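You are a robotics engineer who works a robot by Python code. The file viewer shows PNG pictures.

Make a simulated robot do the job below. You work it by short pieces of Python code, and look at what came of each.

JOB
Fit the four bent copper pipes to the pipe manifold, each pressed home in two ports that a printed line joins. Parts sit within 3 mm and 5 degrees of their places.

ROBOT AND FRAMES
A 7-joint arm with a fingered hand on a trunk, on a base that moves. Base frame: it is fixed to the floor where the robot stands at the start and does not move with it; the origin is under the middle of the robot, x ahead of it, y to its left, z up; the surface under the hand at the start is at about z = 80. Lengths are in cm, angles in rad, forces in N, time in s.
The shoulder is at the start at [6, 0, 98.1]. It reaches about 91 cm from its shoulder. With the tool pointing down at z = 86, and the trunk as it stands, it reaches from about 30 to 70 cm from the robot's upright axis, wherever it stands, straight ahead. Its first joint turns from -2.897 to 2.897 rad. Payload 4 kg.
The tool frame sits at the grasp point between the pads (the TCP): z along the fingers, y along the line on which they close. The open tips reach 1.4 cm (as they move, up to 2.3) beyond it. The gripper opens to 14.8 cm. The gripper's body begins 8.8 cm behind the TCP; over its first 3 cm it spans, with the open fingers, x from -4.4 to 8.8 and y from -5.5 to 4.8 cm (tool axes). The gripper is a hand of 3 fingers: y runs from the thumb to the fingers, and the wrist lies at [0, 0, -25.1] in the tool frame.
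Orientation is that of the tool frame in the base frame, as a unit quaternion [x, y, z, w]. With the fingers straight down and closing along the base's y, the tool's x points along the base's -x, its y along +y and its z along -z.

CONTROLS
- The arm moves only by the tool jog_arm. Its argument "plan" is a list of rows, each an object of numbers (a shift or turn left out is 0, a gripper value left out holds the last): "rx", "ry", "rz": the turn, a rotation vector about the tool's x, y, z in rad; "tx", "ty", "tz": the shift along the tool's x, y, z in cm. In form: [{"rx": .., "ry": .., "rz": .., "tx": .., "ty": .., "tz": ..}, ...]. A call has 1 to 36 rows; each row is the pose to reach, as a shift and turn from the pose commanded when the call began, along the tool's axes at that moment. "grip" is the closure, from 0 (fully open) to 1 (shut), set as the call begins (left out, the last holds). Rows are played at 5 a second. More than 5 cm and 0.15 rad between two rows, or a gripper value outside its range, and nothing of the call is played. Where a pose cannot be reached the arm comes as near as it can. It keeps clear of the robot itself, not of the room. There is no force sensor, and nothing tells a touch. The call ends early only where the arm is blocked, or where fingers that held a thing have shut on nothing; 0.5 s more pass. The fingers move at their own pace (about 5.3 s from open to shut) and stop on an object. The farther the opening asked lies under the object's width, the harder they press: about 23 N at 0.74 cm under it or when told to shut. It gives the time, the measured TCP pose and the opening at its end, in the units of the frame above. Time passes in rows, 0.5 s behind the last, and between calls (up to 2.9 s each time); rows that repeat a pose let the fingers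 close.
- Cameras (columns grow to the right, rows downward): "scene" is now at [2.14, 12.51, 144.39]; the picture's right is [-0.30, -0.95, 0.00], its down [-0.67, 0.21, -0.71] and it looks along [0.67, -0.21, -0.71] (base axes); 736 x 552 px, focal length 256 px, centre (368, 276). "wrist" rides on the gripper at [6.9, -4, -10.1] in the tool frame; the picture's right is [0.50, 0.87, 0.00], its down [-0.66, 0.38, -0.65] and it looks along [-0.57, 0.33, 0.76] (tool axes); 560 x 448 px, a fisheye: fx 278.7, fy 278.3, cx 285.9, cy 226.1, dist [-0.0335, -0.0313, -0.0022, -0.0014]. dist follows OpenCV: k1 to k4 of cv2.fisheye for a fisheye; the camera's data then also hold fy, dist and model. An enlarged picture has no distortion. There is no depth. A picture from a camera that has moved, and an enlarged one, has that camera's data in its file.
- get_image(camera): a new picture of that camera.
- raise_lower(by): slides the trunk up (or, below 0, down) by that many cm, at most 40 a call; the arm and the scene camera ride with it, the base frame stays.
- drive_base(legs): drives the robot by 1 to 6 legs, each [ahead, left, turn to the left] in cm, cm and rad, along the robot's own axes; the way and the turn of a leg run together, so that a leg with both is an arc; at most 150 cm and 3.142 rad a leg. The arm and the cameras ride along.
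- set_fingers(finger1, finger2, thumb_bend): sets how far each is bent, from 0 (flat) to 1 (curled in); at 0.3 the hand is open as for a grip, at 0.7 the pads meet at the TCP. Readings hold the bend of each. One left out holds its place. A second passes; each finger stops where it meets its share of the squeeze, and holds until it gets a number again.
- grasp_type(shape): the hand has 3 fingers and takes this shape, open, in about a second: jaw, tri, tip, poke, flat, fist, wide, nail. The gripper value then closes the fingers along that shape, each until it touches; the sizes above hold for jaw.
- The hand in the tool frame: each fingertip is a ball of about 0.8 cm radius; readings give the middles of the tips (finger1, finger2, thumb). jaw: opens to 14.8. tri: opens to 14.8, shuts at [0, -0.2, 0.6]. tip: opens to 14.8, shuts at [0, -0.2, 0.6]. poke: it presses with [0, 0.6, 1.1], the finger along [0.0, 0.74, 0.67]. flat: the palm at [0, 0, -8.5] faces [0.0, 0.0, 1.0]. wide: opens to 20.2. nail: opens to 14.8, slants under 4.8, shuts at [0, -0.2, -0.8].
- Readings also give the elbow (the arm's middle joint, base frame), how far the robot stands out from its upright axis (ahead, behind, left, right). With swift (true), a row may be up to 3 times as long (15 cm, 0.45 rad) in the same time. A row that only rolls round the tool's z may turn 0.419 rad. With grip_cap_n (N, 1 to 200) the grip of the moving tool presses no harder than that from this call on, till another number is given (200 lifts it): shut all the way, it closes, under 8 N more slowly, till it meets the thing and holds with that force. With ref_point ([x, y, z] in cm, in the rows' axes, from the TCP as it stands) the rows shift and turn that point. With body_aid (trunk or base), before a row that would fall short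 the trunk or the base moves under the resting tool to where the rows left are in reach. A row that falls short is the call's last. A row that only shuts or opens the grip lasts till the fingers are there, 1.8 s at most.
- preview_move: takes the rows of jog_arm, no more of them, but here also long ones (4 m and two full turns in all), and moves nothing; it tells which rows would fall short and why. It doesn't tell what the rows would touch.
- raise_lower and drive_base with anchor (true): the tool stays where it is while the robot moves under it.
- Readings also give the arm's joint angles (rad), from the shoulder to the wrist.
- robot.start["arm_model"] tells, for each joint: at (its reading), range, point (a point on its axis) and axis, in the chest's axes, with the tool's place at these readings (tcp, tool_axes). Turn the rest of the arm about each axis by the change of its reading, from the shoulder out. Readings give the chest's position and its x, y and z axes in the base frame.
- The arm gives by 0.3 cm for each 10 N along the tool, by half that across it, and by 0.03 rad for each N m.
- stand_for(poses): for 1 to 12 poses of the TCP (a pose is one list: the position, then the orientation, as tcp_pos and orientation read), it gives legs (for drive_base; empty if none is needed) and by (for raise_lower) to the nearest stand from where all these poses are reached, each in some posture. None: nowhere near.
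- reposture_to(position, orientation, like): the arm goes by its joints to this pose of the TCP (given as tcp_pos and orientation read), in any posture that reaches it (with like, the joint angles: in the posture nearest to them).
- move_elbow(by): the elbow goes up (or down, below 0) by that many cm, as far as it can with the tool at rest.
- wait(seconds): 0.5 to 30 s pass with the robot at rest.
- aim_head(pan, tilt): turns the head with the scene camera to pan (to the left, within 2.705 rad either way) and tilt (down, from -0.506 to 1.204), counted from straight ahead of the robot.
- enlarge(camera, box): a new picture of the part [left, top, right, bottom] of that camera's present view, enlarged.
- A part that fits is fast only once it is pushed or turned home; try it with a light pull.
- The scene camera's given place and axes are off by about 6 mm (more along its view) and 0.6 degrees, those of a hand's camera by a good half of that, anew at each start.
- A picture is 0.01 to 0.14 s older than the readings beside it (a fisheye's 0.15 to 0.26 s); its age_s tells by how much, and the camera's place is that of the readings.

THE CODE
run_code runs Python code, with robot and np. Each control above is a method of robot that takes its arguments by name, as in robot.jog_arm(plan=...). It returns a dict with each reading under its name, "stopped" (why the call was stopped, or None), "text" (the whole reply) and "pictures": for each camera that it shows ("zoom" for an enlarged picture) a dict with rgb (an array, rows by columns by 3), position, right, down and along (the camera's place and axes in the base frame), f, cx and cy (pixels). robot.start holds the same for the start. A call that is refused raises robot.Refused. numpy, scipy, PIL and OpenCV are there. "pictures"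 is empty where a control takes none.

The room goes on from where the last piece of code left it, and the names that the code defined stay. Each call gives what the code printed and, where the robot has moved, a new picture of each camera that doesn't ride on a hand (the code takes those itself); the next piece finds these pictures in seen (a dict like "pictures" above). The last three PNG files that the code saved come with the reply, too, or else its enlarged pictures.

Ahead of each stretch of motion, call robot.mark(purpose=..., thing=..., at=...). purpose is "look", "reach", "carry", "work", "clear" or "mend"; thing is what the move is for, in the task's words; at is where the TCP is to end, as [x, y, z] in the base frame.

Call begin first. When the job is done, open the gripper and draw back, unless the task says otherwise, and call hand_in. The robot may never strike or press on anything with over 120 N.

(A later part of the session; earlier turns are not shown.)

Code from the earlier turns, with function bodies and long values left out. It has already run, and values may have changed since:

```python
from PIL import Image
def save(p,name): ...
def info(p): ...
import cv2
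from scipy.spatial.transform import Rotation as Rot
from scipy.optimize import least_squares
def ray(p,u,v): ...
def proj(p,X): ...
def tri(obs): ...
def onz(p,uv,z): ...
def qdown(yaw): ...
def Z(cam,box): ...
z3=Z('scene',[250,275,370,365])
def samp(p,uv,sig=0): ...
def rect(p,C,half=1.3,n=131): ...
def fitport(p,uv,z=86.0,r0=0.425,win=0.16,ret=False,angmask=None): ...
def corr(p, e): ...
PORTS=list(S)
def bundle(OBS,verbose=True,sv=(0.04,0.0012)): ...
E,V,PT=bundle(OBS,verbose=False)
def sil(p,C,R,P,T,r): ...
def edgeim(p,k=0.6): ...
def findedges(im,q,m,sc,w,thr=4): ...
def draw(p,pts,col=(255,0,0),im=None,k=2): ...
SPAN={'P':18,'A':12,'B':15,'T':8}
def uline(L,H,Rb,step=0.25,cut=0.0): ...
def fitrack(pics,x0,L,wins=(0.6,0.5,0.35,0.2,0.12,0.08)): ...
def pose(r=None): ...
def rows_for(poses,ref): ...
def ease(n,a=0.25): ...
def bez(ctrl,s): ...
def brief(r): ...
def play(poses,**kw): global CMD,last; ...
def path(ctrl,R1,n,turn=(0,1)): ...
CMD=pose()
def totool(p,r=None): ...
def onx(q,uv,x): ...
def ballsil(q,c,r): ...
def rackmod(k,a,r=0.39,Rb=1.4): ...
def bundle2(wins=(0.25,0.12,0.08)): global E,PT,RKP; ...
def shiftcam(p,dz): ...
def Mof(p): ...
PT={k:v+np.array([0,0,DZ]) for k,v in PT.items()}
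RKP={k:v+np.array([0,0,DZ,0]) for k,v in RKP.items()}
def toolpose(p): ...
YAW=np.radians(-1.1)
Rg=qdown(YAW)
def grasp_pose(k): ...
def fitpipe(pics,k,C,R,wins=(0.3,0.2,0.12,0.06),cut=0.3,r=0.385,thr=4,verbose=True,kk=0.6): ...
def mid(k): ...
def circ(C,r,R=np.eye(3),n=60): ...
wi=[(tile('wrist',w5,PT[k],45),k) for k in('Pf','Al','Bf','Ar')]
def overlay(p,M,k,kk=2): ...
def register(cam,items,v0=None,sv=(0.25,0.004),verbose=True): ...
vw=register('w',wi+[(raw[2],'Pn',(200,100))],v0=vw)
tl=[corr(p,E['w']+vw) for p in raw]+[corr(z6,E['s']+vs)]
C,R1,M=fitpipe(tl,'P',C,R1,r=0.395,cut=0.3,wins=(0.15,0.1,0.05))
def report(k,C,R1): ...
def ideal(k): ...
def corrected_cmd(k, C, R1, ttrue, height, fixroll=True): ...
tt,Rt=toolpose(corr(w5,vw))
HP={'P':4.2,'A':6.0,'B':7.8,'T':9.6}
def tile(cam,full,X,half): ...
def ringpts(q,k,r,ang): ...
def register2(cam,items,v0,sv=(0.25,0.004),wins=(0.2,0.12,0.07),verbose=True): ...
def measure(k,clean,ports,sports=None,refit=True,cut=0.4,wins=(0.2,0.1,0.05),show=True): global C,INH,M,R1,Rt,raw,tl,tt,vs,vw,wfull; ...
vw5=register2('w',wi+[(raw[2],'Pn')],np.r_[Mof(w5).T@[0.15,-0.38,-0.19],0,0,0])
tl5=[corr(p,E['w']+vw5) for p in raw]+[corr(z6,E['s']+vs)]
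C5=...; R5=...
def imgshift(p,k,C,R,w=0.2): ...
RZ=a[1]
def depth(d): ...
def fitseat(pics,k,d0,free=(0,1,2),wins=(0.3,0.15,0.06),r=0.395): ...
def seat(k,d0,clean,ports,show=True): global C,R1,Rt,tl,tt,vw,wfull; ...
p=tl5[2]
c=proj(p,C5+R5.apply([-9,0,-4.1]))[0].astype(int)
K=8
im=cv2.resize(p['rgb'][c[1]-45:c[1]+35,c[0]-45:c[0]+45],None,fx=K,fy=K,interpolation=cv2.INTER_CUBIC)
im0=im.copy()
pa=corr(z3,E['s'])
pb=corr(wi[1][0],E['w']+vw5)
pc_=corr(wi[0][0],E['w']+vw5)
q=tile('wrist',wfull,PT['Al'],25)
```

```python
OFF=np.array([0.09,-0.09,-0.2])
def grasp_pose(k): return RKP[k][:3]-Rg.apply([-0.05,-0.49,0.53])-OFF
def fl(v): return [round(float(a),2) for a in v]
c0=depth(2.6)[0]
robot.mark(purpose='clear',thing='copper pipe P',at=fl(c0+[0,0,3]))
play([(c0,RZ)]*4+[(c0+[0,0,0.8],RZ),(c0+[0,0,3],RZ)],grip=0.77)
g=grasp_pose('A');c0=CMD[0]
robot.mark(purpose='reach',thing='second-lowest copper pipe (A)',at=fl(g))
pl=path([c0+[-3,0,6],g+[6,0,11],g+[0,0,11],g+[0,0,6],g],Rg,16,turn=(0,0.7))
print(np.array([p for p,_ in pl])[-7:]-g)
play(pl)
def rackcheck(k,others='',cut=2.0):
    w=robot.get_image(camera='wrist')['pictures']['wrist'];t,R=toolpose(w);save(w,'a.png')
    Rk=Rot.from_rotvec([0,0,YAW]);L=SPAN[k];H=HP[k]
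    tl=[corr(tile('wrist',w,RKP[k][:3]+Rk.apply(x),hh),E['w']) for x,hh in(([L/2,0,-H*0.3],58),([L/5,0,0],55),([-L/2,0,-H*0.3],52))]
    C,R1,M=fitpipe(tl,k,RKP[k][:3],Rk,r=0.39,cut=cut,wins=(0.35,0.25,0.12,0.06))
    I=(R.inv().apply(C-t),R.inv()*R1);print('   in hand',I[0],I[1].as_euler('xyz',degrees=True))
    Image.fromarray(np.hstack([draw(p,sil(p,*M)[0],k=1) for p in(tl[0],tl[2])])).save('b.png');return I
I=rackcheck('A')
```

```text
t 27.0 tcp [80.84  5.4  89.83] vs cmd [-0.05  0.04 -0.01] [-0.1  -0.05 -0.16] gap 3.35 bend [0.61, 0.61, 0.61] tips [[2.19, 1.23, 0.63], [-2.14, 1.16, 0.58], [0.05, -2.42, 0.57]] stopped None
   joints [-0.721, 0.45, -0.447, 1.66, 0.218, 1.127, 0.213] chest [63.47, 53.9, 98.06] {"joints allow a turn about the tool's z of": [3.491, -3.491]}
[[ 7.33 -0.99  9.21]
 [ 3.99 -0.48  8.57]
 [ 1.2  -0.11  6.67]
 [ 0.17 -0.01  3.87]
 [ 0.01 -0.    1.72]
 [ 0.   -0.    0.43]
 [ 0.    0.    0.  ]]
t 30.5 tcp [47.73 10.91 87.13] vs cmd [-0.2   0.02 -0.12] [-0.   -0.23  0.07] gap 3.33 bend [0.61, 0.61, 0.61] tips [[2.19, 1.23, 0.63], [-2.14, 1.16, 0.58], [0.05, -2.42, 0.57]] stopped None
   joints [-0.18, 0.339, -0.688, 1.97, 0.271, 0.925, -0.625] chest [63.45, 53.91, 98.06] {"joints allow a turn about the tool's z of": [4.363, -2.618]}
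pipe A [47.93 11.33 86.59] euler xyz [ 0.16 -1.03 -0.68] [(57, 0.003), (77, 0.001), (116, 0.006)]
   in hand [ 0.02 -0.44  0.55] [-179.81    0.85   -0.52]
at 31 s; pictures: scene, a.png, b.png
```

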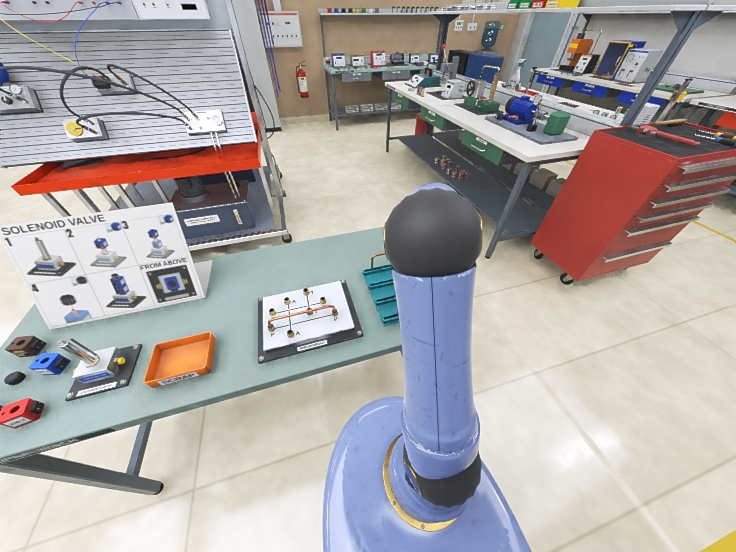

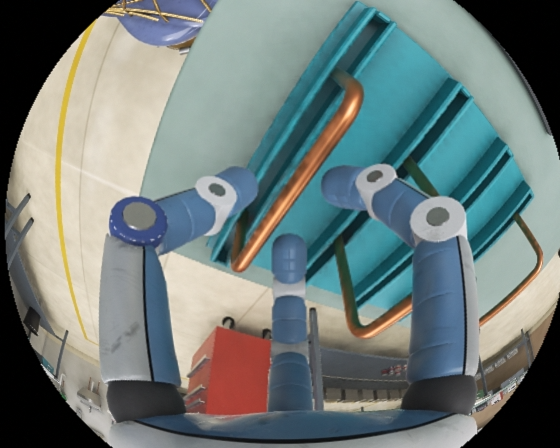

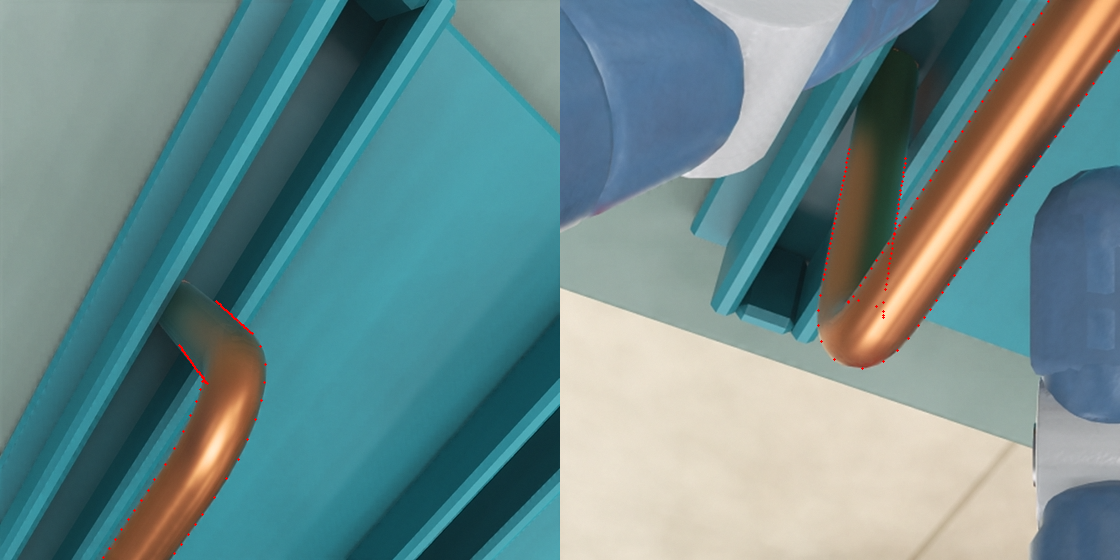

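```python
play([CMD]*4,grip=1.0)
I=rackcheck('A')
zs=Z('scene',[250,270,370,360]);vs=register('s',[(zs,n) for n in('Bf','Ar','Tr','Bn','Al')],sv=(0.15,0.0005))
zc=corr(zs,E['s']+vs);x,Ms=fitseat([zc],'P',1.8,free=(0,1),r=0.385);Image.fromarray(overlay(zc,Ms,'P',1)).save('c.png')
```

```text
t 33.1 tcp [47.73 10.91 87.16] vs cmd [-0.2   0.02 -0.09] [-0.12 -0.11  0.07] gap 0.51 bend [0.71, 0.7, 0.66] tips [[0.53, 0.37, 0.52], [-0.54, 0.38, 0.63], [0.08, -1.33, 0.54]] stopped None
   joints [-0.182, 0.337, -0.688, 1.97, 0.269, 0.925, -0.625] chest [63.46, 53.92, 98.06] {"joints allow a turn about the tool's z of": [4.363, -2.618]}
pipe A [47.98 11.45 86.62] euler xyz [-1.3  -0.87 -0.71] [(55, 0.002), (56, 0.003), (71, 0.005)]
   in hand [ 0.06 -0.55  0.55] [178.77   0.71  -0.48]
s view [-0.01 -0.03 -0.05] [-0.   -0.01  0.  ] [('Bf', [-0.001, -0.01], 0.439), ('Ar', [-0.002, -0.001], 0.441), ('Tr', [-0.005, 0.003], 0.435), ('Bn', [0.001, 0.005], 0.439), ('Al', [0.008, 0.001], 0.441)]
  seat P depth 1.771 pitch 0.04 roll 0.00 dx 0.000 dy 0.000 yaw 0.00 n 256 med 0.010
at 33 s; pictures: scene, a.png, b.png, c.png
```

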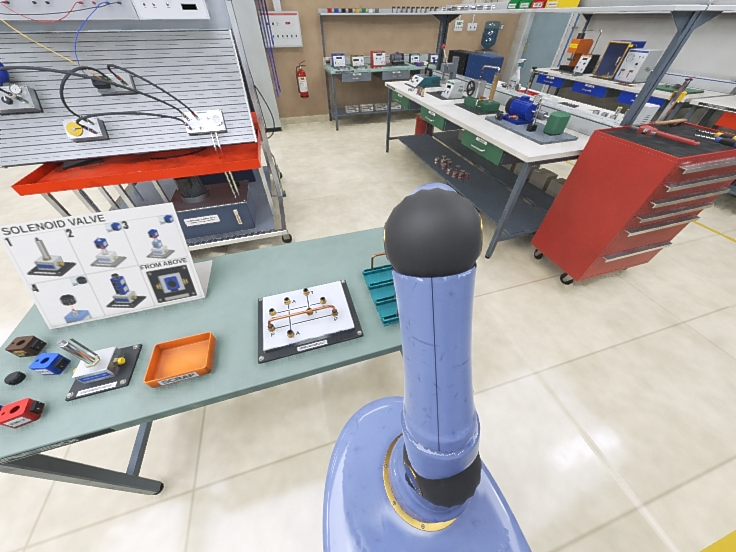

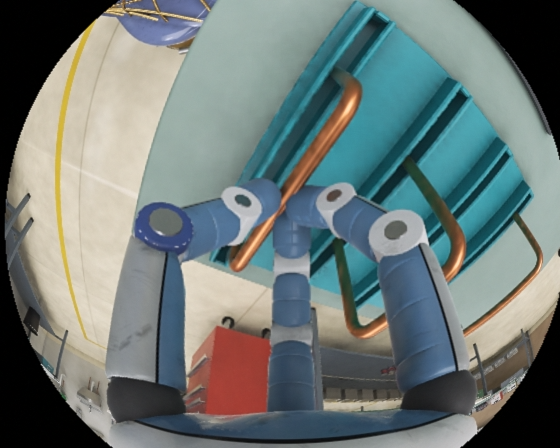

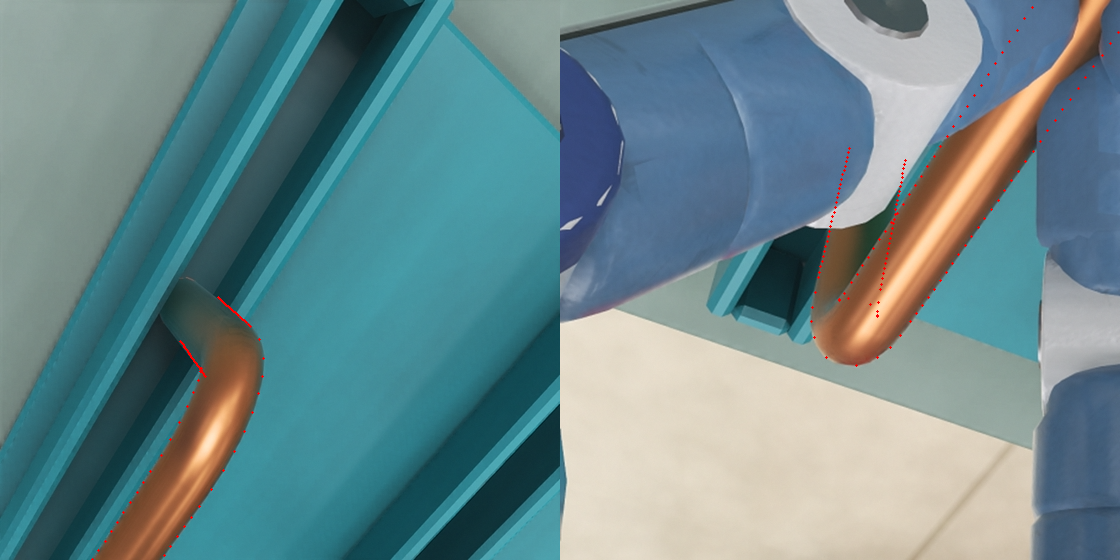

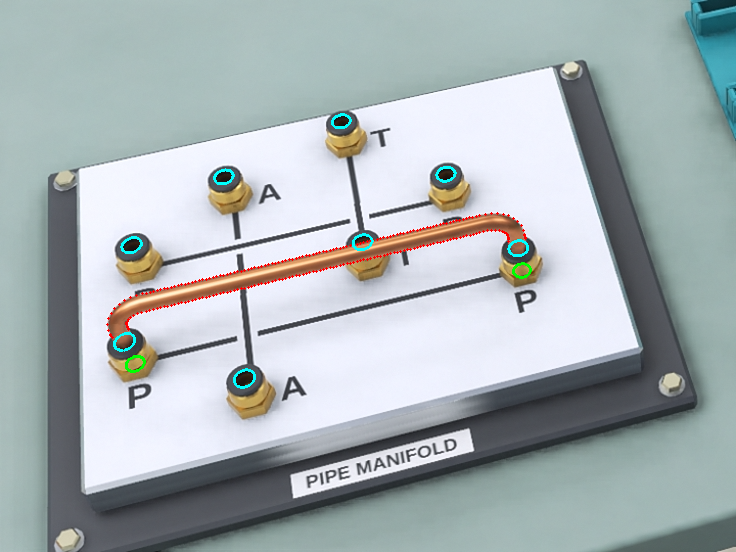

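```python
FLIP=Rot.from_rotvec([0,0,np.pi])
INH=(np.array([0.03,-0.54,0.58]),Rot.from_euler('xyz',[178.6,0,0],degrees=True)*FLIP)
def hover(k,h):
    Rh=ideal(k)*INH[1].inv();return mid(k)+[0,0,HP[k]+h]-Rh.apply(INH[0])-OFF,Rh
h,Rh=hover('A',0.6);c0=CMD[0];print(h,Rh.apply([1,0,0]))
pl=path([c0+[0,0,8],c0+[0,0,14],c0+[10,0,12],h+[-4,0,8],h+[0,0,6],h],Rh,20,turn=(0.13,0.9))
def ends(pl,k):
    for p,R in pl: print(p,*[p+R.apply(INH[0])+(R*INH[1]).apply([s*SPAN[k]/2,0,-HP[k]]) for s in(1,-1)])
    print('max turn',max((a[1].inv()*b[1]).magnitude() for a,b in zip(pl,pl[1:])))
ends(pl,'A');print(robot.preview_move(plan=rows_for(pl,CMD))['text'])
robot.mark(purpose='carry',thing='copper pipe A to the two A ports',at=fl(h))
play(pl+[pl[-1]]*3)
wfull=robot.get_image(camera='wrist')['pictures']['wrist'];save(wfull,'a.png');save(Z('scene',[245,265,365,355]),'b.png')
print({n:proj(corr(wfull,E['w']),PT[n])[0].round() for n in PORTS})
```

```text
[84.19  3.24 92.26] [-0.02 -1.    0.  ]
[47.93 10.89 87.57] [41.97 11.4  81.  ] [53.97 11.17 81.  ]
[47.94 10.89 88.53] [41.98 11.4  81.96] [53.98 11.17 81.96]
[47.98 10.89 90.13] [42.02 11.4  83.56] [54.02 11.17 83.56]
[48.24 10.87 92.36] [42.28 11.38 85.78] [54.28 11.15 85.78]
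[49.29 10.76 95.02] [43.39 11.72 88.43] [55.34 10.59 88.44]
[51.66 10.42 97.1 ] [45.96 12.18 90.51] [57.64  9.45 90.53]
[54.61  9.91 98.21] [49.21 12.43 91.62] [60.41  8.14 91.66]
[57.7   9.31 98.8 ] [52.7  12.55 92.2 ] [63.22  6.78 92.25]
[60.81  8.65 99.11] [56.31 12.55 92.5 ] [65.96  5.41 92.56]
[63.94  7.96 99.23] [60.02 12.44 92.62] [68.6   4.06 92.68]
[67.06  7.23 99.21] [63.79 12.22 92.61] [71.16  2.75 92.67]
[70.17  6.49 99.08] [67.62 11.88 92.48] [73.64  1.5  92.53]
[73.27  5.74 98.81] [71.49 11.43 92.22] [76.04  0.33 92.27]
[76.35  4.98 98.38] [75.37 10.88 91.79] [78.38 -0.74 91.83]
[79.38  4.25 97.67] [79.22 10.23 91.09] [80.63 -1.68 91.11]
[81.96  3.65 96.55] [82.54  9.62 89.98] [82.49 -2.38 89.98]
[83.54  3.33 95.02] [84.2   9.29 88.46] [83.99 -2.71 88.46]
[84.09  3.25 93.53] [84.75  9.21 86.97] [84.53 -2.79 86.97]
[84.18  3.24 92.58] [84.85  9.2  86.01] [84.63 -2.8  86.01]
[84.19  3.24 92.26] [84.85  9.2  85.69] [84.63 -2.8  85.69]
max turn 0.1359152175364284
every row is in reach
fingertips at the last pose, as now bent (base frame): [[83.7, 2.8, 91.7], [83.8, 3.8, 91.6], [85.5, 3.2, 91.8]]
t 37.8 tcp [83.96  3.34 92.23] vs cmd [-0.23  0.1  -0.03] [ 0.25 -0.14  0.07] gap 0.51 bend [0.71, 0.7, 0.67] tips [[0.53, 0.37, 0.52], [-0.54, 0.38, 0.63], [0.08, -1.33, 0.54]] stopped None
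   joints [-0.86, 0.511, -0.623, 1.539, 0.342, 1.19, 1.756] chest [63.47, 53.91, 98.06] {"joints allow a turn about the tool's z of": [1.745, -5.76]}
{'Pf': array([199., 138.]), 'Bf': array([241.,  71.]), 'Ar': array([330.,  66.]), 'Al': array([242., 203.]), 'Tr': array([420.,  97.]), 'Tl': array([352., 181.]), 'Bn': array([419., 181.]), 'Pn': array([395., 239.])}
at 38 s; pictures: scene, a.png, b.png
```

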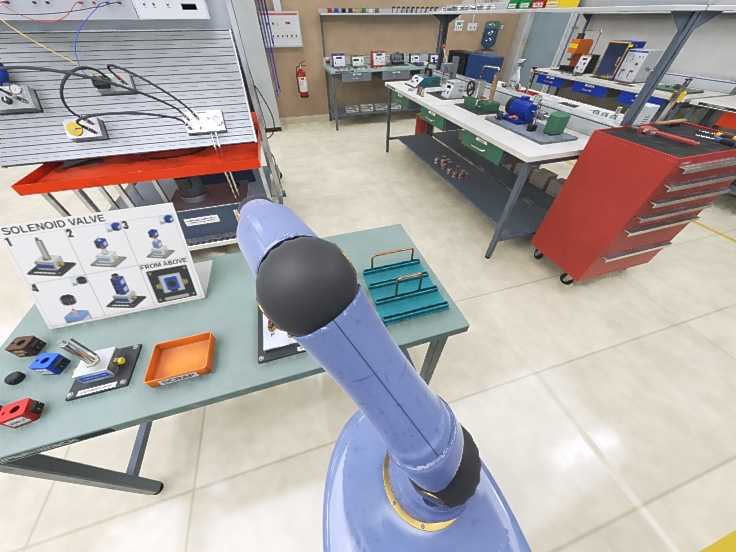

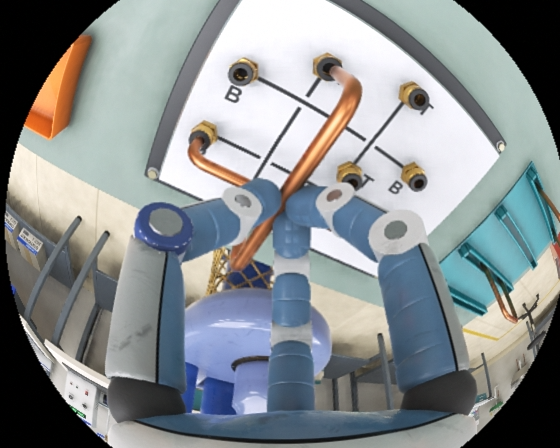

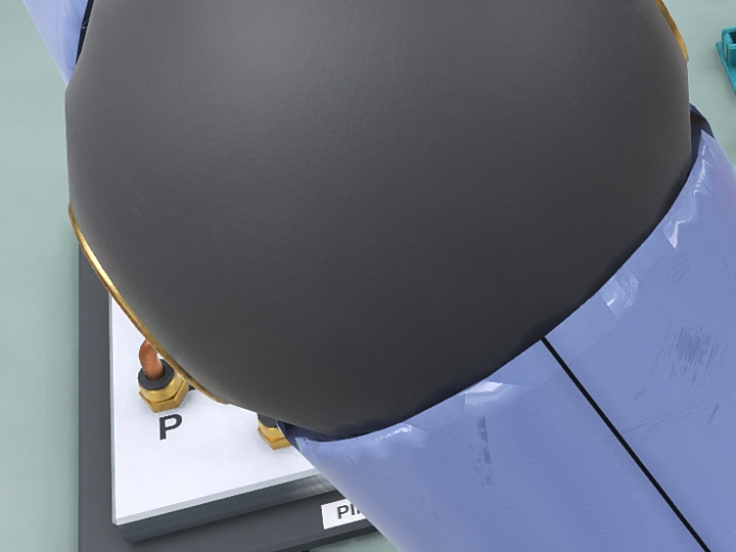

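```python
measure('A',['Bf','Tr','Bn'],['Ar','Tl','Pf'],None,cut=0.5,wins=(0.3,0.2,0.1,0.05))
def fitpipe2(pics,k,C,R,wins=(0.08,0.05),r0=0.398,Rb0=1.4,freer=True,freeRb=True,end=True,verbose=True):
    L,H=SPAN[k],HP[k];ims=[edgeim(p) for p in pics];ims2=[edgeim(p,1.0) for p in pics];x=np.r_[C,0,0,0.,r0,Rb0]
    def mod(x):
        P,T=uline(L,H,x[7],step=0.1,cut=0.3);return x[:3],(Rot.from_rotvec(x[3:6])*R).as_matrix(),P,T,x[6]
    ang=np.linspace(0,2*np.pi,72,endpoint=False);D=np.stack([np.cos(ang),np.sin(ang),0*ang],1)
    def endp(p,Mm,sg): return proj(p,Mm[0]+([sg*L/2,0,-H+0.1]+0.395*D)@Mm[1].T)
    for w in wins:
        Ed=[];En=[];Mm=mod(x)
        for p,im,im2 in zip(pics,ims,ims2):
            q,m,sc=sil(p,*Mm);e,ok=findedges(im,q,m,sc,w,5)
            co=samp(p,e+m*np.clip(0.06*sc,2.5,6)[:,None]);ci=samp(p,e-m*np.clip(0.2*sc,3,30)[:,None])
            ok&=(ci[:,0]>ci[:,2]+5)&~((co[:,2]>co[:,1]+15)&(co[:,2]>co[:,0]+30))
            Ed.append((e,ok,m,sc))
            for sg in((1,-1) if end else()):
                c=Mm[0]+Mm[1]@[sg*L/2,0,-H];v=p['position']-c;v[2]=0;v/=np.linalg.norm(v)
                q=endp(p,Mm,sg);t=np.roll(q,-1,0)-np.roll(q,1,0);m=np.stack([-t[:,1],t[:,0]],1);m/=np.linalg.norm(m,axis=1)[:,None];m*=np.sign(((q-q.mean(0))*m).sum(1))[:,None]
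                s_=np.full(72,p['f']/((c-p['position'])@p['along']));e,ok=findedges(im2,q,m,s_,w,4);ci=samp(p,e-4*m);co=samp(p,e+4*m)
                ok&=((D@Mm[1].T)@v>0.2)&(ci[:,0]>ci[:,2]+15)&(np.abs(co[:,0]-co[:,2])<25)
                if ok.sum()>5: En.append((p,sg,e,ok,m,s_))
        def res(x):
            Mm=mod(x)
            o=[(((sil(p,*Mm)[0]-e)*m).sum(1)/sc)[ok] for p,(e,ok,m,sc) in zip(pics,Ed)]+[(((endp(p,Mm,sg)-e)*m).sum(1)/s_)[ok] for p,sg,e,ok,m,s_ in En]
            return np.r_[np.concatenate(o),np.full(1 if freer else 400,(x[6]-r0)*(0.5 if freer else 3)),np.full(1 if freeRb else 100,(x[7]-Rb0)*(0.05 if freeRb else 1))]
        s=least_squares(res,x,loss='cauchy',f_scale=w/5);x=s.x
    Mm=mod(x);R1=Rot.from_matrix(Mm[1])
    if verbose: print('fit2',x[:3],np.degrees((ideal(k).inv()*R1).as_rotvec()),x[6:].round(3).tolist(),'n',len(s.fun),'ends',[int(a[3].sum()) for a in En],'med %.4f'%np.median(abs(s.fun)));report(k,x[:3],R1)
    return x[:3],R1,Mm
fitpipe2(tl5[:3],'P',C5,R5);print(C5,np.degrees((ideal('P').inv()*R5).as_rotvec()))
fitpipe2(tl,'A',C,R1,end=False)
fitpipe2(tl,'A',C,R1,freeRb=False)
C2,R2,M2=fitpipe2(tl,'A',C,R1)
Image.fromarray(overlay(tl[0],M2,'A')).save('b.png')
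```

```text
w view [ 0.1  -0.27 -0.2 ] [ 0.17  0.1  -0.26] [0.451, 0.769] [('Bfi', 56, 0.003), ('Bfo', 23, 0.008), ('Tri', 57, 0.002), ('Tro', 16, 0.006), ('Bni', 60, 0.004), ('Bno', 27, 0.018), ('Ari', 39, 0.004), ('Aro', 12, 0.011), ('Tli', 37, 0.006), ('Tlo', 7, 0.007), ('Pfi', 33, 0.006), ('Pfo', 10, 0.008)]
 as held before:
   Al [-0.275, -0.038, 0.729]
   Ar [-0.276, -0.037, 0.646]
pipe A [84.51  2.98 91.46] euler xyz [-0.14 -0.49 89.46] [(108, 0.006), (58, 0.003), (67, 0.006)]
   Al [-0.358, -0.084, 0.624]
   Ar [-0.255, -0.085, 0.521]
   in hand was [ 0.03 -0.54  0.58] [-178.6    0.  -180. ] fit [ 0.09 -0.5   0.69] [-178.65    0.1   179.51]
   off ideal [-0.14 -0.49  0.49] tool true [83.99  3.07 92.14] true-cmd [-0.2  -0.17 -0.11]
fit2 [80.93  5.52 90.36] [-2.81 -0.66 -0.89] [0.391, 1.409] n 458 ends [31, 31] med 0.0029
   Pf [0.094, -0.503, 1.381]
   Pn [0.098, -0.227, 1.165]
[80.96  5.51 90.32] [-2.77 -0.45 -0.97]
fit2 [84.53  2.97 91.51] [ 0.44 -0.57  0.45] [0.393, 1.467] n 294 ends [] med 0.0032
   Al [-0.4, -0.082, 0.678]
   Ar [-0.307, -0.083, 0.557]
fit2 [84.52  2.98 91.5 ] [ 0.04 -0.31  0.54] [0.392, 1.4] n 415 ends [25] med 0.0024
   Al [-0.37, -0.098, 0.646]
   Ar [-0.257, -0.099, 0.58]
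fit2 [84.52  2.98 91.51] [ 0.05 -0.32  0.54] [0.392, 1.43] n 318 ends [25] med 0.0035
   Al [-0.37, -0.098, 0.648]
   Ar [-0.257, -0.099, 0.581]
at 38 s; pictures: a.png, c.png, b.png
```

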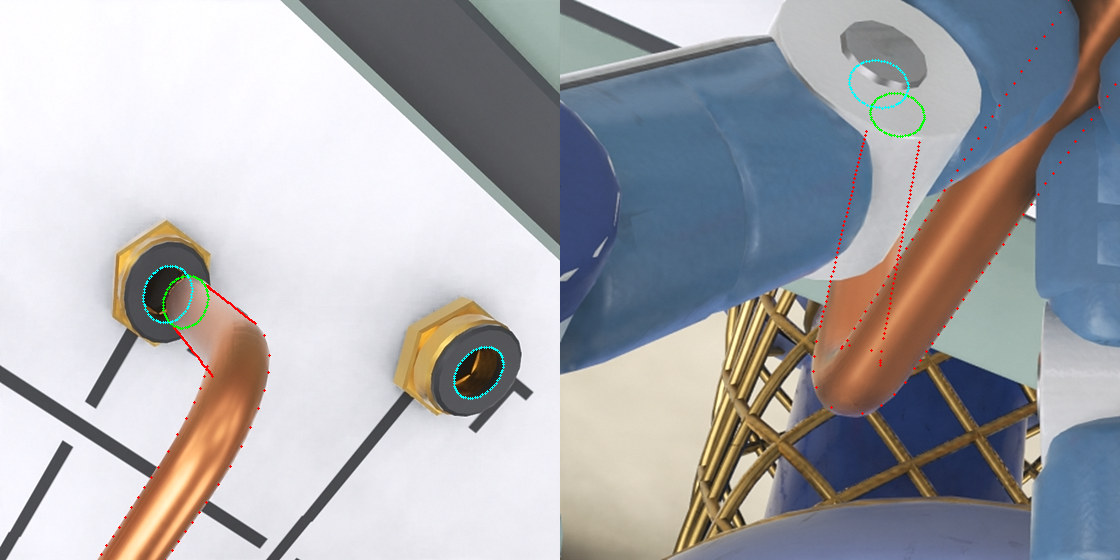

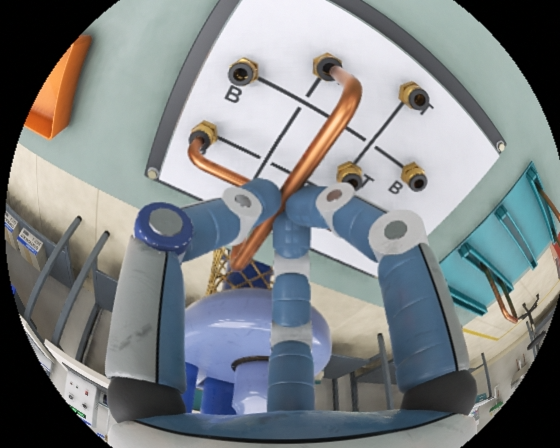

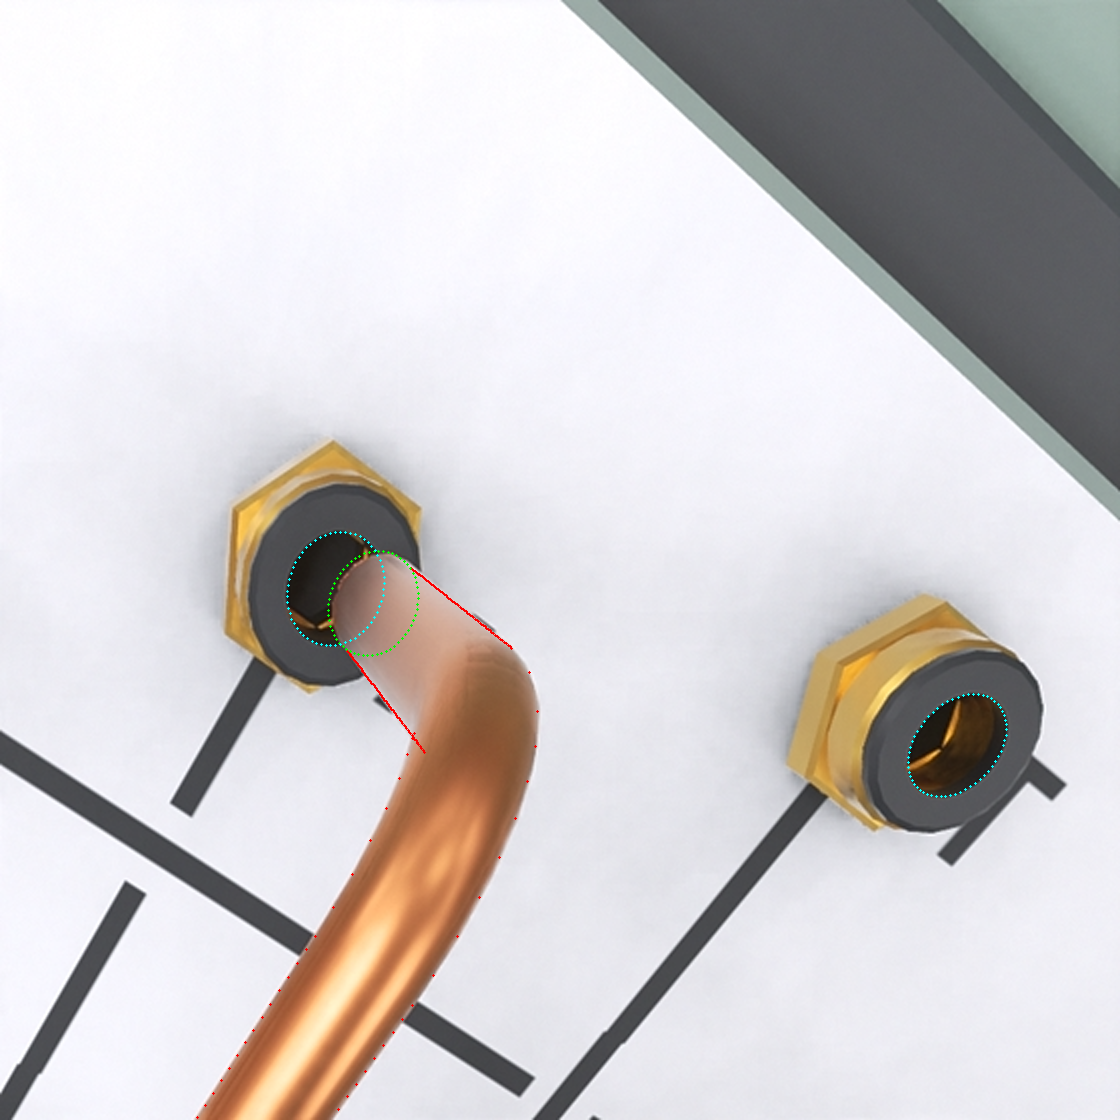

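```python
C,R1=C2,R2;INH=(Rt.inv().apply(C-tt),Rt.inv()*R1)
nx=corrected_cmd('A',C,R1,tt,0.2)
play(path([nx[0]],nx[1],2)+[nx]*3)
measure('A',['Bf','Tr','Bn'],['Ar','Tl','Pf'],None,cut=0.6,refit=False)
```

```text
shift [ 0.31  0.14 -0.42] turn [-0.32 -0.04 -0.54]
t 38.9 tcp [84.32  3.46 91.82] vs cmd [-0.18  0.08 -0.02] [0.1  0.07 0.11] gap 0.51 bend [0.71, 0.7, 0.67] tips [[0.53, 0.37, 0.52], [-0.54, 0.38, 0.63], [0.08, -1.33, 0.54]] stopped None
   joints [-0.874, 0.511, -0.625, 1.55, 0.34, 1.171, 1.775] chest [63.47, 53.91, 98.06] {"joints allow a turn about the tool's z of": [1.745, -5.76]}
w view [ 0.08 -0.3  -0.22] [ 0.26  0.15 -0.13] [0.452, 0.771] [('Bfi', 56, 0.003), ('Bfo', 26, 0.006), ('Tri', 56, 0.002), ('Tro', 20, 0.008), ('Bni', 60, 0.004), ('Bno', 28, 0.016), ('Ari', 17, 0.006), ('Aro', 10, 0.01), ('Tli', 43, 0.005), ('Tlo', 10, 0.014), ('Pfi', 34, 0.006), ('Pfo', 9, 0.007)]
 as held before:
   Al [0.054, -0.027, 0.223]
   Ar [0.066, -0.027, 0.237]
pipe A [84.91  3.09 91.09] euler xyz [ 0.17 -0.17 88.97] [(93, 0.005), (57, 0.003), (66, 0.006)]
   Al [0.061, -0.001, 0.215]
   Ar [0.062, -0.0, 0.179]
   in hand was [ 0.08 -0.52  0.65] [-178.46   -0.07  179.46] fit [ 0.08 -0.5   0.68] [-178.59    0.17  179.51]
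   off ideal [0.3  0.07 0.06] tool true [84.4   3.19 91.76] true-cmd [-0.1  -0.19 -0.08]
at 39 s; pictures: scene, a.png, c.png
```

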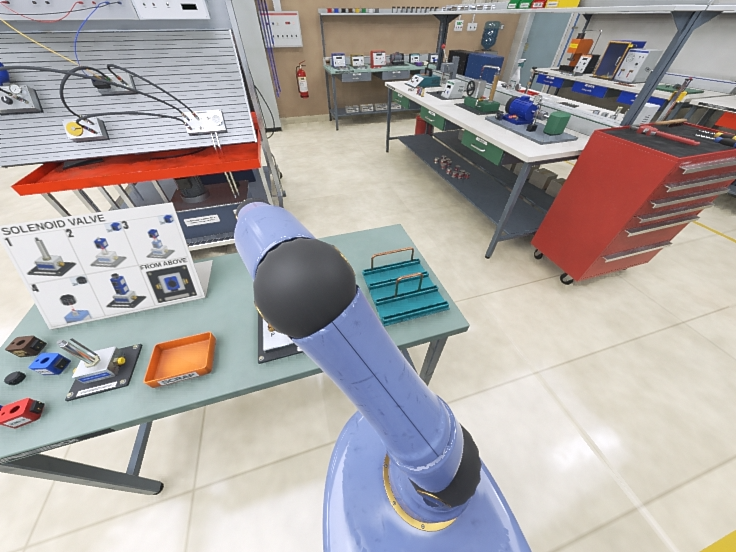

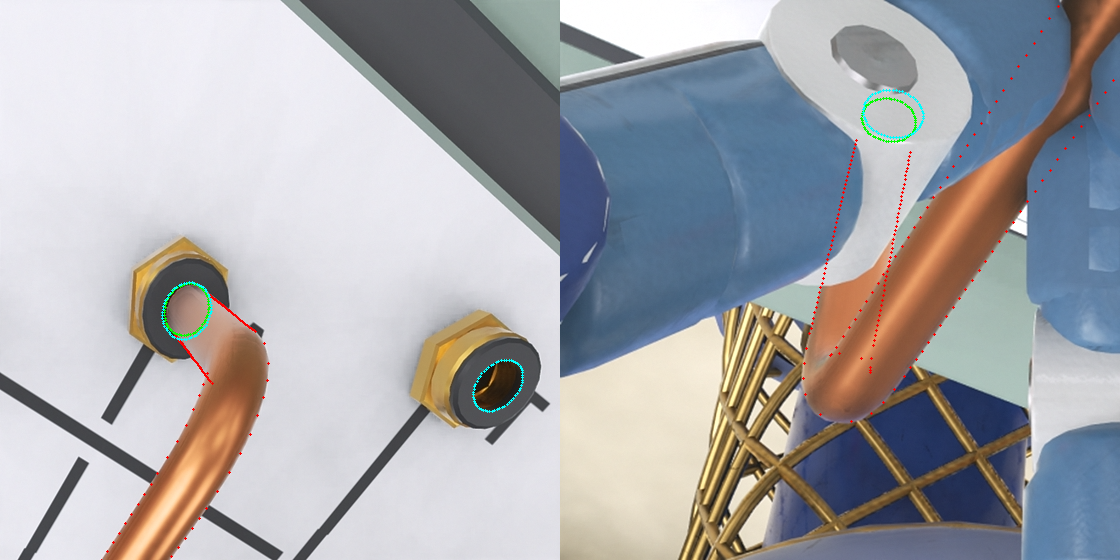

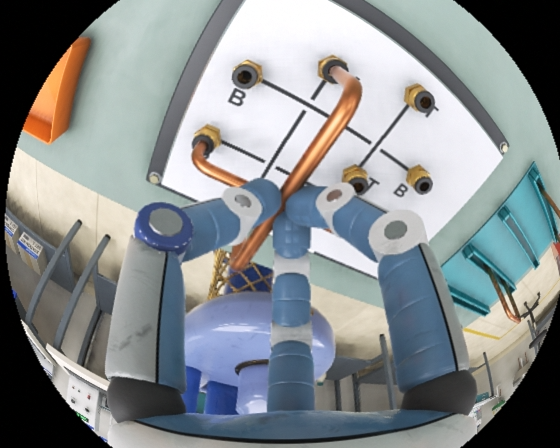

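```python
CZ=CMD[0]+[-0.035,0.02,-0.21];RZ=CMD[1]
robot.mark(purpose='work',thing='press copper pipe A home in the A ports',at=fl(depth(1.8)[0]))
play([depth(d) for d in(0.0,0.3,0.6,0.9,0.9)])
measure('A',['Bf','Tr','Bn'],['Ar','Tl','Pf'],None,cut=1.5,refit=False)
```

```text
t 40.0 tcp [84.42  3.41 90.7 ] vs cmd [-0.04  0.01 -0.03] [0.1  0.07 0.11] gap 0.51 bend [0.71, 0.7, 0.67] tips [[0.53, 0.37, 0.52], [-0.54, 0.38, 0.63], [0.08, -1.33, 0.54]] stopped None
   joints [-0.873, 0.524, -0.618, 1.571, 0.349, 1.141, 1.768] chest [63.47, 53.91, 98.06] {"joints allow a turn about the tool's z of": [1.745, -5.76]}
w view [-0.02 -0.35 -0.02] [ 0.29  0.25 -0.04] [0.451, 0.769] [('Bfi', 55, 0.003), ('Bfo', 25, 0.007), ('Tri', 56, 0.003), ('Tro', 21, 0.009), ('Bni', 60, 0.004), ('Bno', 28, 0.017), ('Ari', 7, 0.009), ('Aro', 11, 0.008), ('Tli', 31, 0.004), ('Pfi', 34, 0.006), ('Pfo', 8, 0.006)]
 as held before:
   Al [0.096, 0.017, -0.817]
   Ar [0.105, 0.018, -0.788]
pipe A [84.95  3.15 90.05] euler xyz [ 0.56 -0.1  88.85] [(67, 0.004), (58, 0.003), (64, 0.005)]
   Al [0.068, 0.044, -0.834]
   Ar [0.045, 0.045, -0.855]
   in hand was [ 0.08 -0.52  0.65] [-178.46   -0.07  179.46] fit [ 0.08 -0.5   0.69] [-178.18    0.18  179.62]
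   off ideal [0.28 0.14 0.04] tool true [84.44  3.24 90.73] true-cmd [-0.03 -0.16 -0.  ]
at 40 s; pictures: scene, a.png, c.png
```

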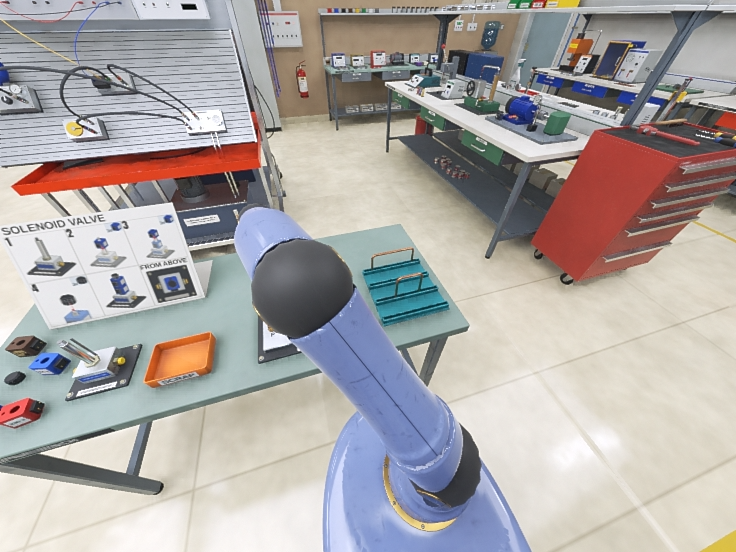

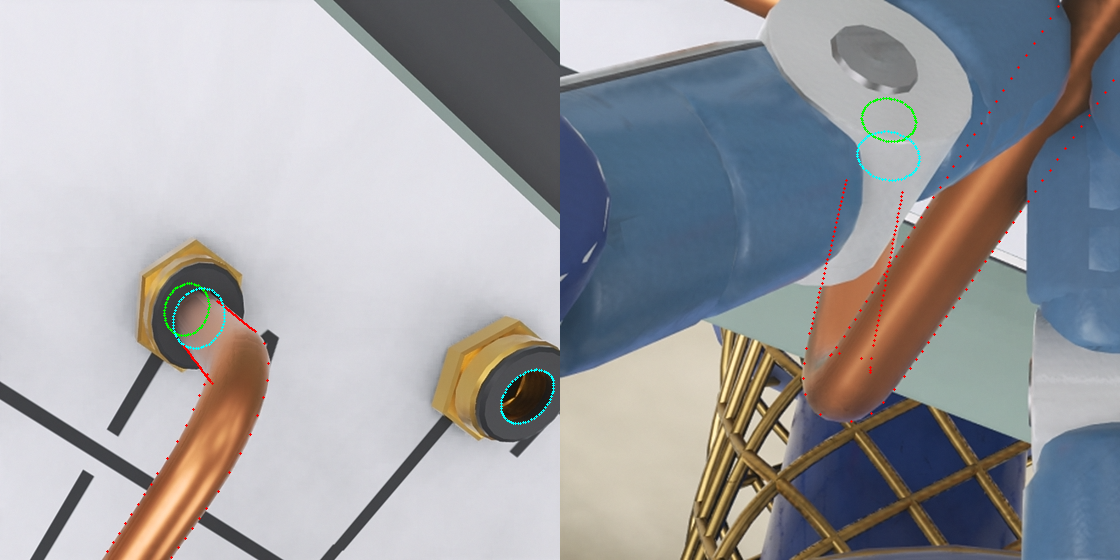

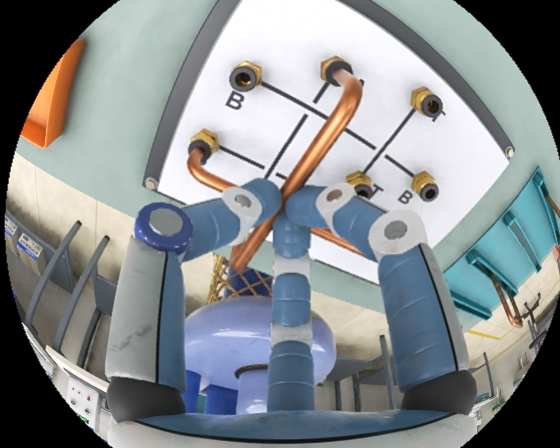

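```python
def seatw(k,d0,clean,ports):
    global wfull,vw,tt,Rt,tl,C,R1
    wfull=robot.get_image(camera='wrist')['pictures']['wrist']
    T={n:tile('wrist',wfull,PT[n],45) for n in list(clean)+list(ports)}
    vw=register('w',[(T[n],n) for n in clean],verbose=False) if clean else vw
    vw=register2('w',[(T[n],n) for n in T],vw,verbose=False)
    wc=corr(wfull,vw);tt,Rt=toolpose(wc);L=SPAN[k];H=HP[k];Ri=ideal(k);c=mid(k)+[0,0,H-d0];sg=np.sign((Rt.inv()*Ri).apply([1,0,0])[0])
    tl=[corr(tile('wrist',wc,c+Ri.apply(x),hh),E['w']+vw) for x,hh in(([sg*L/2,0,-H*0.3],58),([sg*L/5,0,0],55),([-sg*L/2,0,-H*0.3],52))]
    xw,Mw=fitseat(tl,k,d0,free=range(6),r=0.393);C=Mw[0];R1=Rot.from_matrix(Mw[1])
    print('  tool true',tt,'true-cmd',tt-CMD[0],'bar in tool',Rt.inv().apply(C-tt))
    Image.fromarray(np.hstack([overlay(tl[0],Mw,k,1),overlay(tl[2],Mw,k,1)])).save('a.png');save(wfull,'c.png');return xw
CZ=CZ+[-0.08,-0.02,0]
play([depth(d) for d in(1.2,1.55,1.9,2.15,2.25,2.25,2.25)])
xw=seatw('A',1.8,['Bf','Tr','Bn'],['Ar','Pf'])
```

```text
t 41.5 tcp [84.25  3.47 89.7 ] vs cmd [-0.13  0.09  0.32] [-0.15 -0.17  0.27] gap 0.5 bend [0.71, 0.7, 0.66] tips [[0.53, 0.37, 0.52], [-0.6, 0.52, 0.61], [0.08, -1.33, 0.54]] stopped None
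   joints [-0.866, 0.532, -0.613, 1.588, 0.358, 1.114, 1.759] chest [63.44, 53.95, 98.06] {"joints allow a turn about the tool's z of": [1.745, -5.76]}
  seat A depth 1.830 pitch -0.14 roll -0.32 dx 0.017 dy 0.023 yaw 0.11 n 195 med 0.002
  tool true [84.32  3.22 89.61] true-cmd [-0.06 -0.17  0.23] bar in tool [ 0.07 -0.49  0.56]
at 42 s; pictures: scene, a.png, c.png
```

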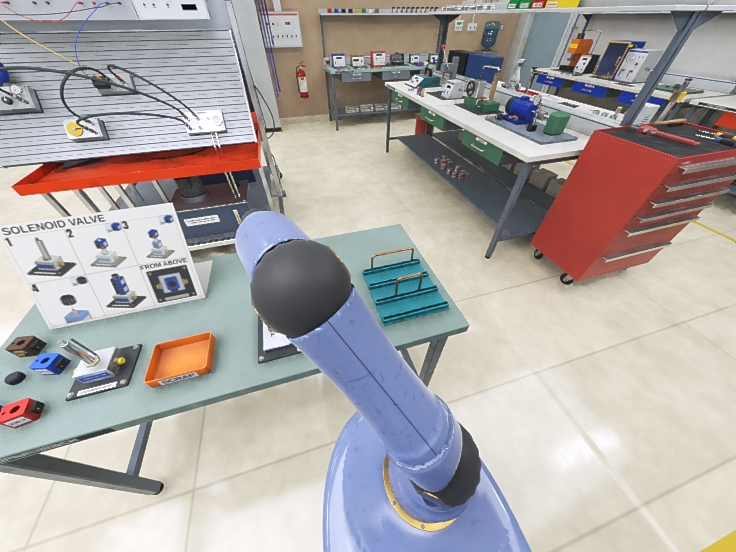

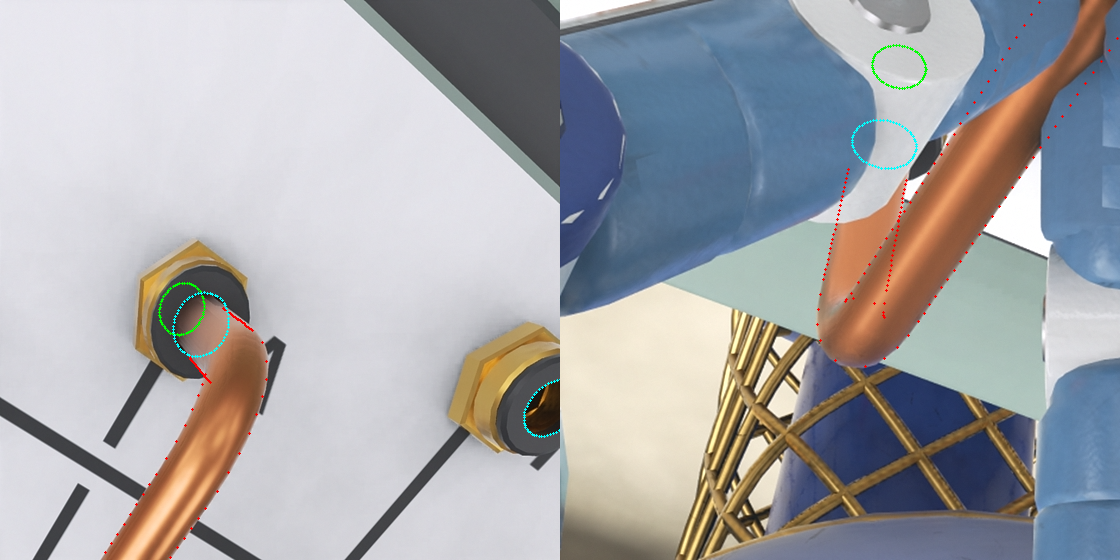

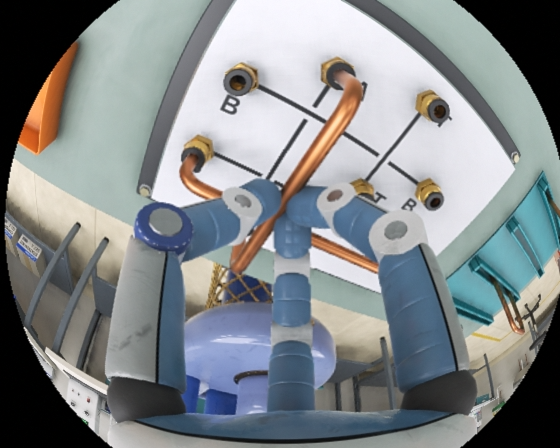

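```python
robot.mark(purpose='work',thing='light pull on copper pipe A to check that it holds',at=fl(depth(1.55)[0]))
play([depth(d) for d in(1.9,1.65,1.55,1.55,1.55)])
xw=seatw('A',1.7,['Bf','Tr','Bn'],['Ar','Pf'])
```

```text
t 43.0 tcp [84.24  3.45 90.15] vs cmd [-0.14  0.07  0.07] [ 0.01 -0.01  0.27] gap 0.49 bend [0.71, 0.71, 0.67] tips [[0.53, 0.37, 0.52], [-0.47, 0.29, 0.63], [-0.03, -0.71, 0.31]] stopped None
   joints [-0.867, 0.529, -0.614, 1.581, 0.353, 1.127, 1.763] chest [63.45, 53.93, 98.07] {"joints allow a turn about the tool's z of": [1.745, -5.76]}
  seat A depth 1.833 pitch -0.14 roll -0.49 dx 0.025 dy 0.015 yaw 0.12 n 176 med 0.003
  tool true [84.31  3.19 89.91] true-cmd [-0.07 -0.19 -0.18] bar in tool [ 0.06 -0.49  0.86]
at 43 s; pictures: scene, a.png, c.png
```

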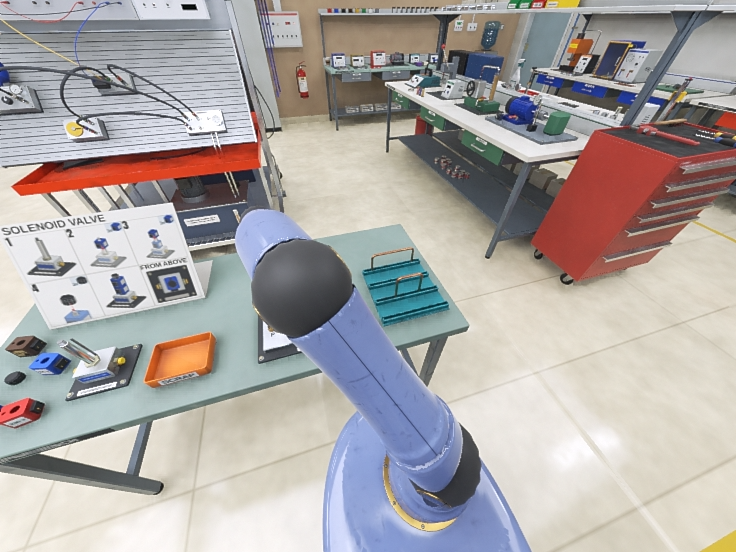

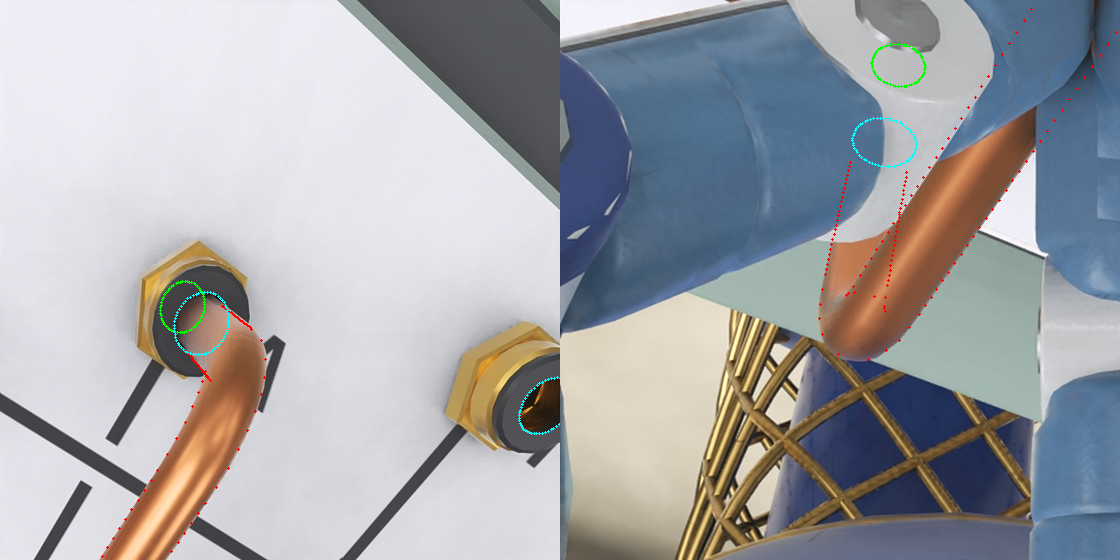

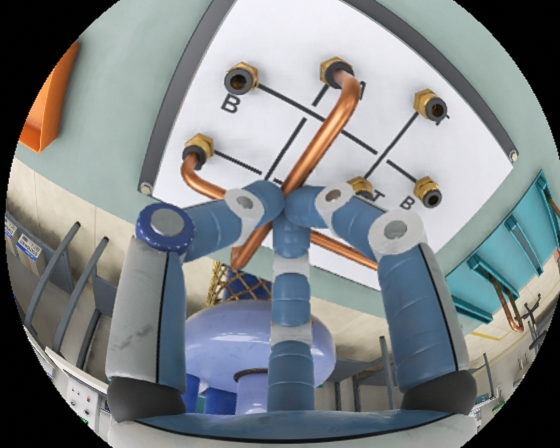

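```python
def grasp_pose(k): return RKP[k][:3]-Rg.apply([-0.05,-0.52,0.42])-OFF
c0=CMD[0]
robot.mark(purpose='clear',thing='copper pipe A',at=fl(c0+[0,0,2.5]))
play([(c0,RZ)]*3+[(c0+[0,0,0.6],RZ),(c0+[0,0,2.5],RZ)],grip=0.77)
g=grasp_pose('B');c0=CMD[0]
robot.mark(purpose='reach',thing='third copper pipe (B)',at=fl(g))
pl=path([c0+[-3,0,4],g+[6,0,7],g+[0,0,7],g+[0,0,5],g],Rg,18,turn=(0.02,0.85))
print(np.array([p for p,_ in pl])[-7:]-g);pv=robot.preview_move(plan=rows_for(pl,CMD))['text'];print(pv)
assert pv.startswith('every row')
play(pl)
I=rackcheck('B')
zs=Z('scene',[250,270,370,360]);vs=register('s',[(zs,n) for n in('Bf','Tr','Bn')],sv=(0.15,0.0005))
zc=corr(zs,E['s']+vs);x,Ms=fitseat([zc],'A',1.8,free=(0,),r=0.385);Image.fromarray(overlay(zc,Ms,'A',1)).save('c.png')
```

```text
t 45.0 tcp [84.23  3.38 92.58] vs cmd [-0.15 -0.   -0.  ] [-0.07 -0.09  0.11] gap 3.28 bend [0.61, 0.61, 0.61] tips [[2.02, 1.28, 0.61], [-2.29, 1.3, 0.64], [0.04, -2.61, 0.6]] stopped None
   joints [-0.871, 0.504, -0.623, 1.541, 0.333, 1.185, 1.78] chest [63.46, 53.93, 98.05] {"joints allow a turn about the tool's z of": [1.745, -5.76]}
[[7.79 2.35 6.42]
 [4.75 1.3  6.03]
 [1.79 0.4  5.09]
 [0.25 0.04 3.22]
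 [0.02 0.   1.44]
 [0.   0.   0.36]
 [0.   0.   0.  ]]
every row is in reach
fingertips at the last pose, as now bent (base frame): [[49.5, -11.5, 88.2], [45.2, -11.4, 88.2], [47.5, -7.5, 88.2]]
t 48.8 tcp [47.5  -9.98 88.76] vs cmd [ 0.    0.19 -0.16] [ 0.11 -0.34  0.18] gap 3.28 bend [0.61, 0.61, 0.61] tips [[2.02, 1.28, 0.61], [-2.19, 1.18, 0.59], [0.06, -2.48, 0.61]] stopped None
   joints [0.119, 0.873, -0.339, 0.939, 0.267, 1.367, -0.379] chest [63.45, 53.91, 98.02] {"joints allow a turn about the tool's z of": [3.665, -2.793]}
pipe B [47.52 -9.57 88.29] euler xyz [-0.09 -0.37 -0.88] [(80, 0.007), (81, 0.002), (170, 0.004)]
   in hand [-0.09 -0.39  0.55] [179.9    0.09  -0.12]
s view [ 0.01 -0.03 -0.04] [ 0.   -0.01 -0.  ] [('Bf', [0.001, -0.009], 0.439), ('Tr', [-0.005, 0.004], 0.436), ('Bn', [0.004, 0.003], 0.439)]
  seat A depth 1.743 pitch 0.00 roll 0.00 dx 0.000 dy 0.000 yaw 0.00 n 211 med 0.014
at 49 s; pictures: scene, a.png, b.png, c.png
```

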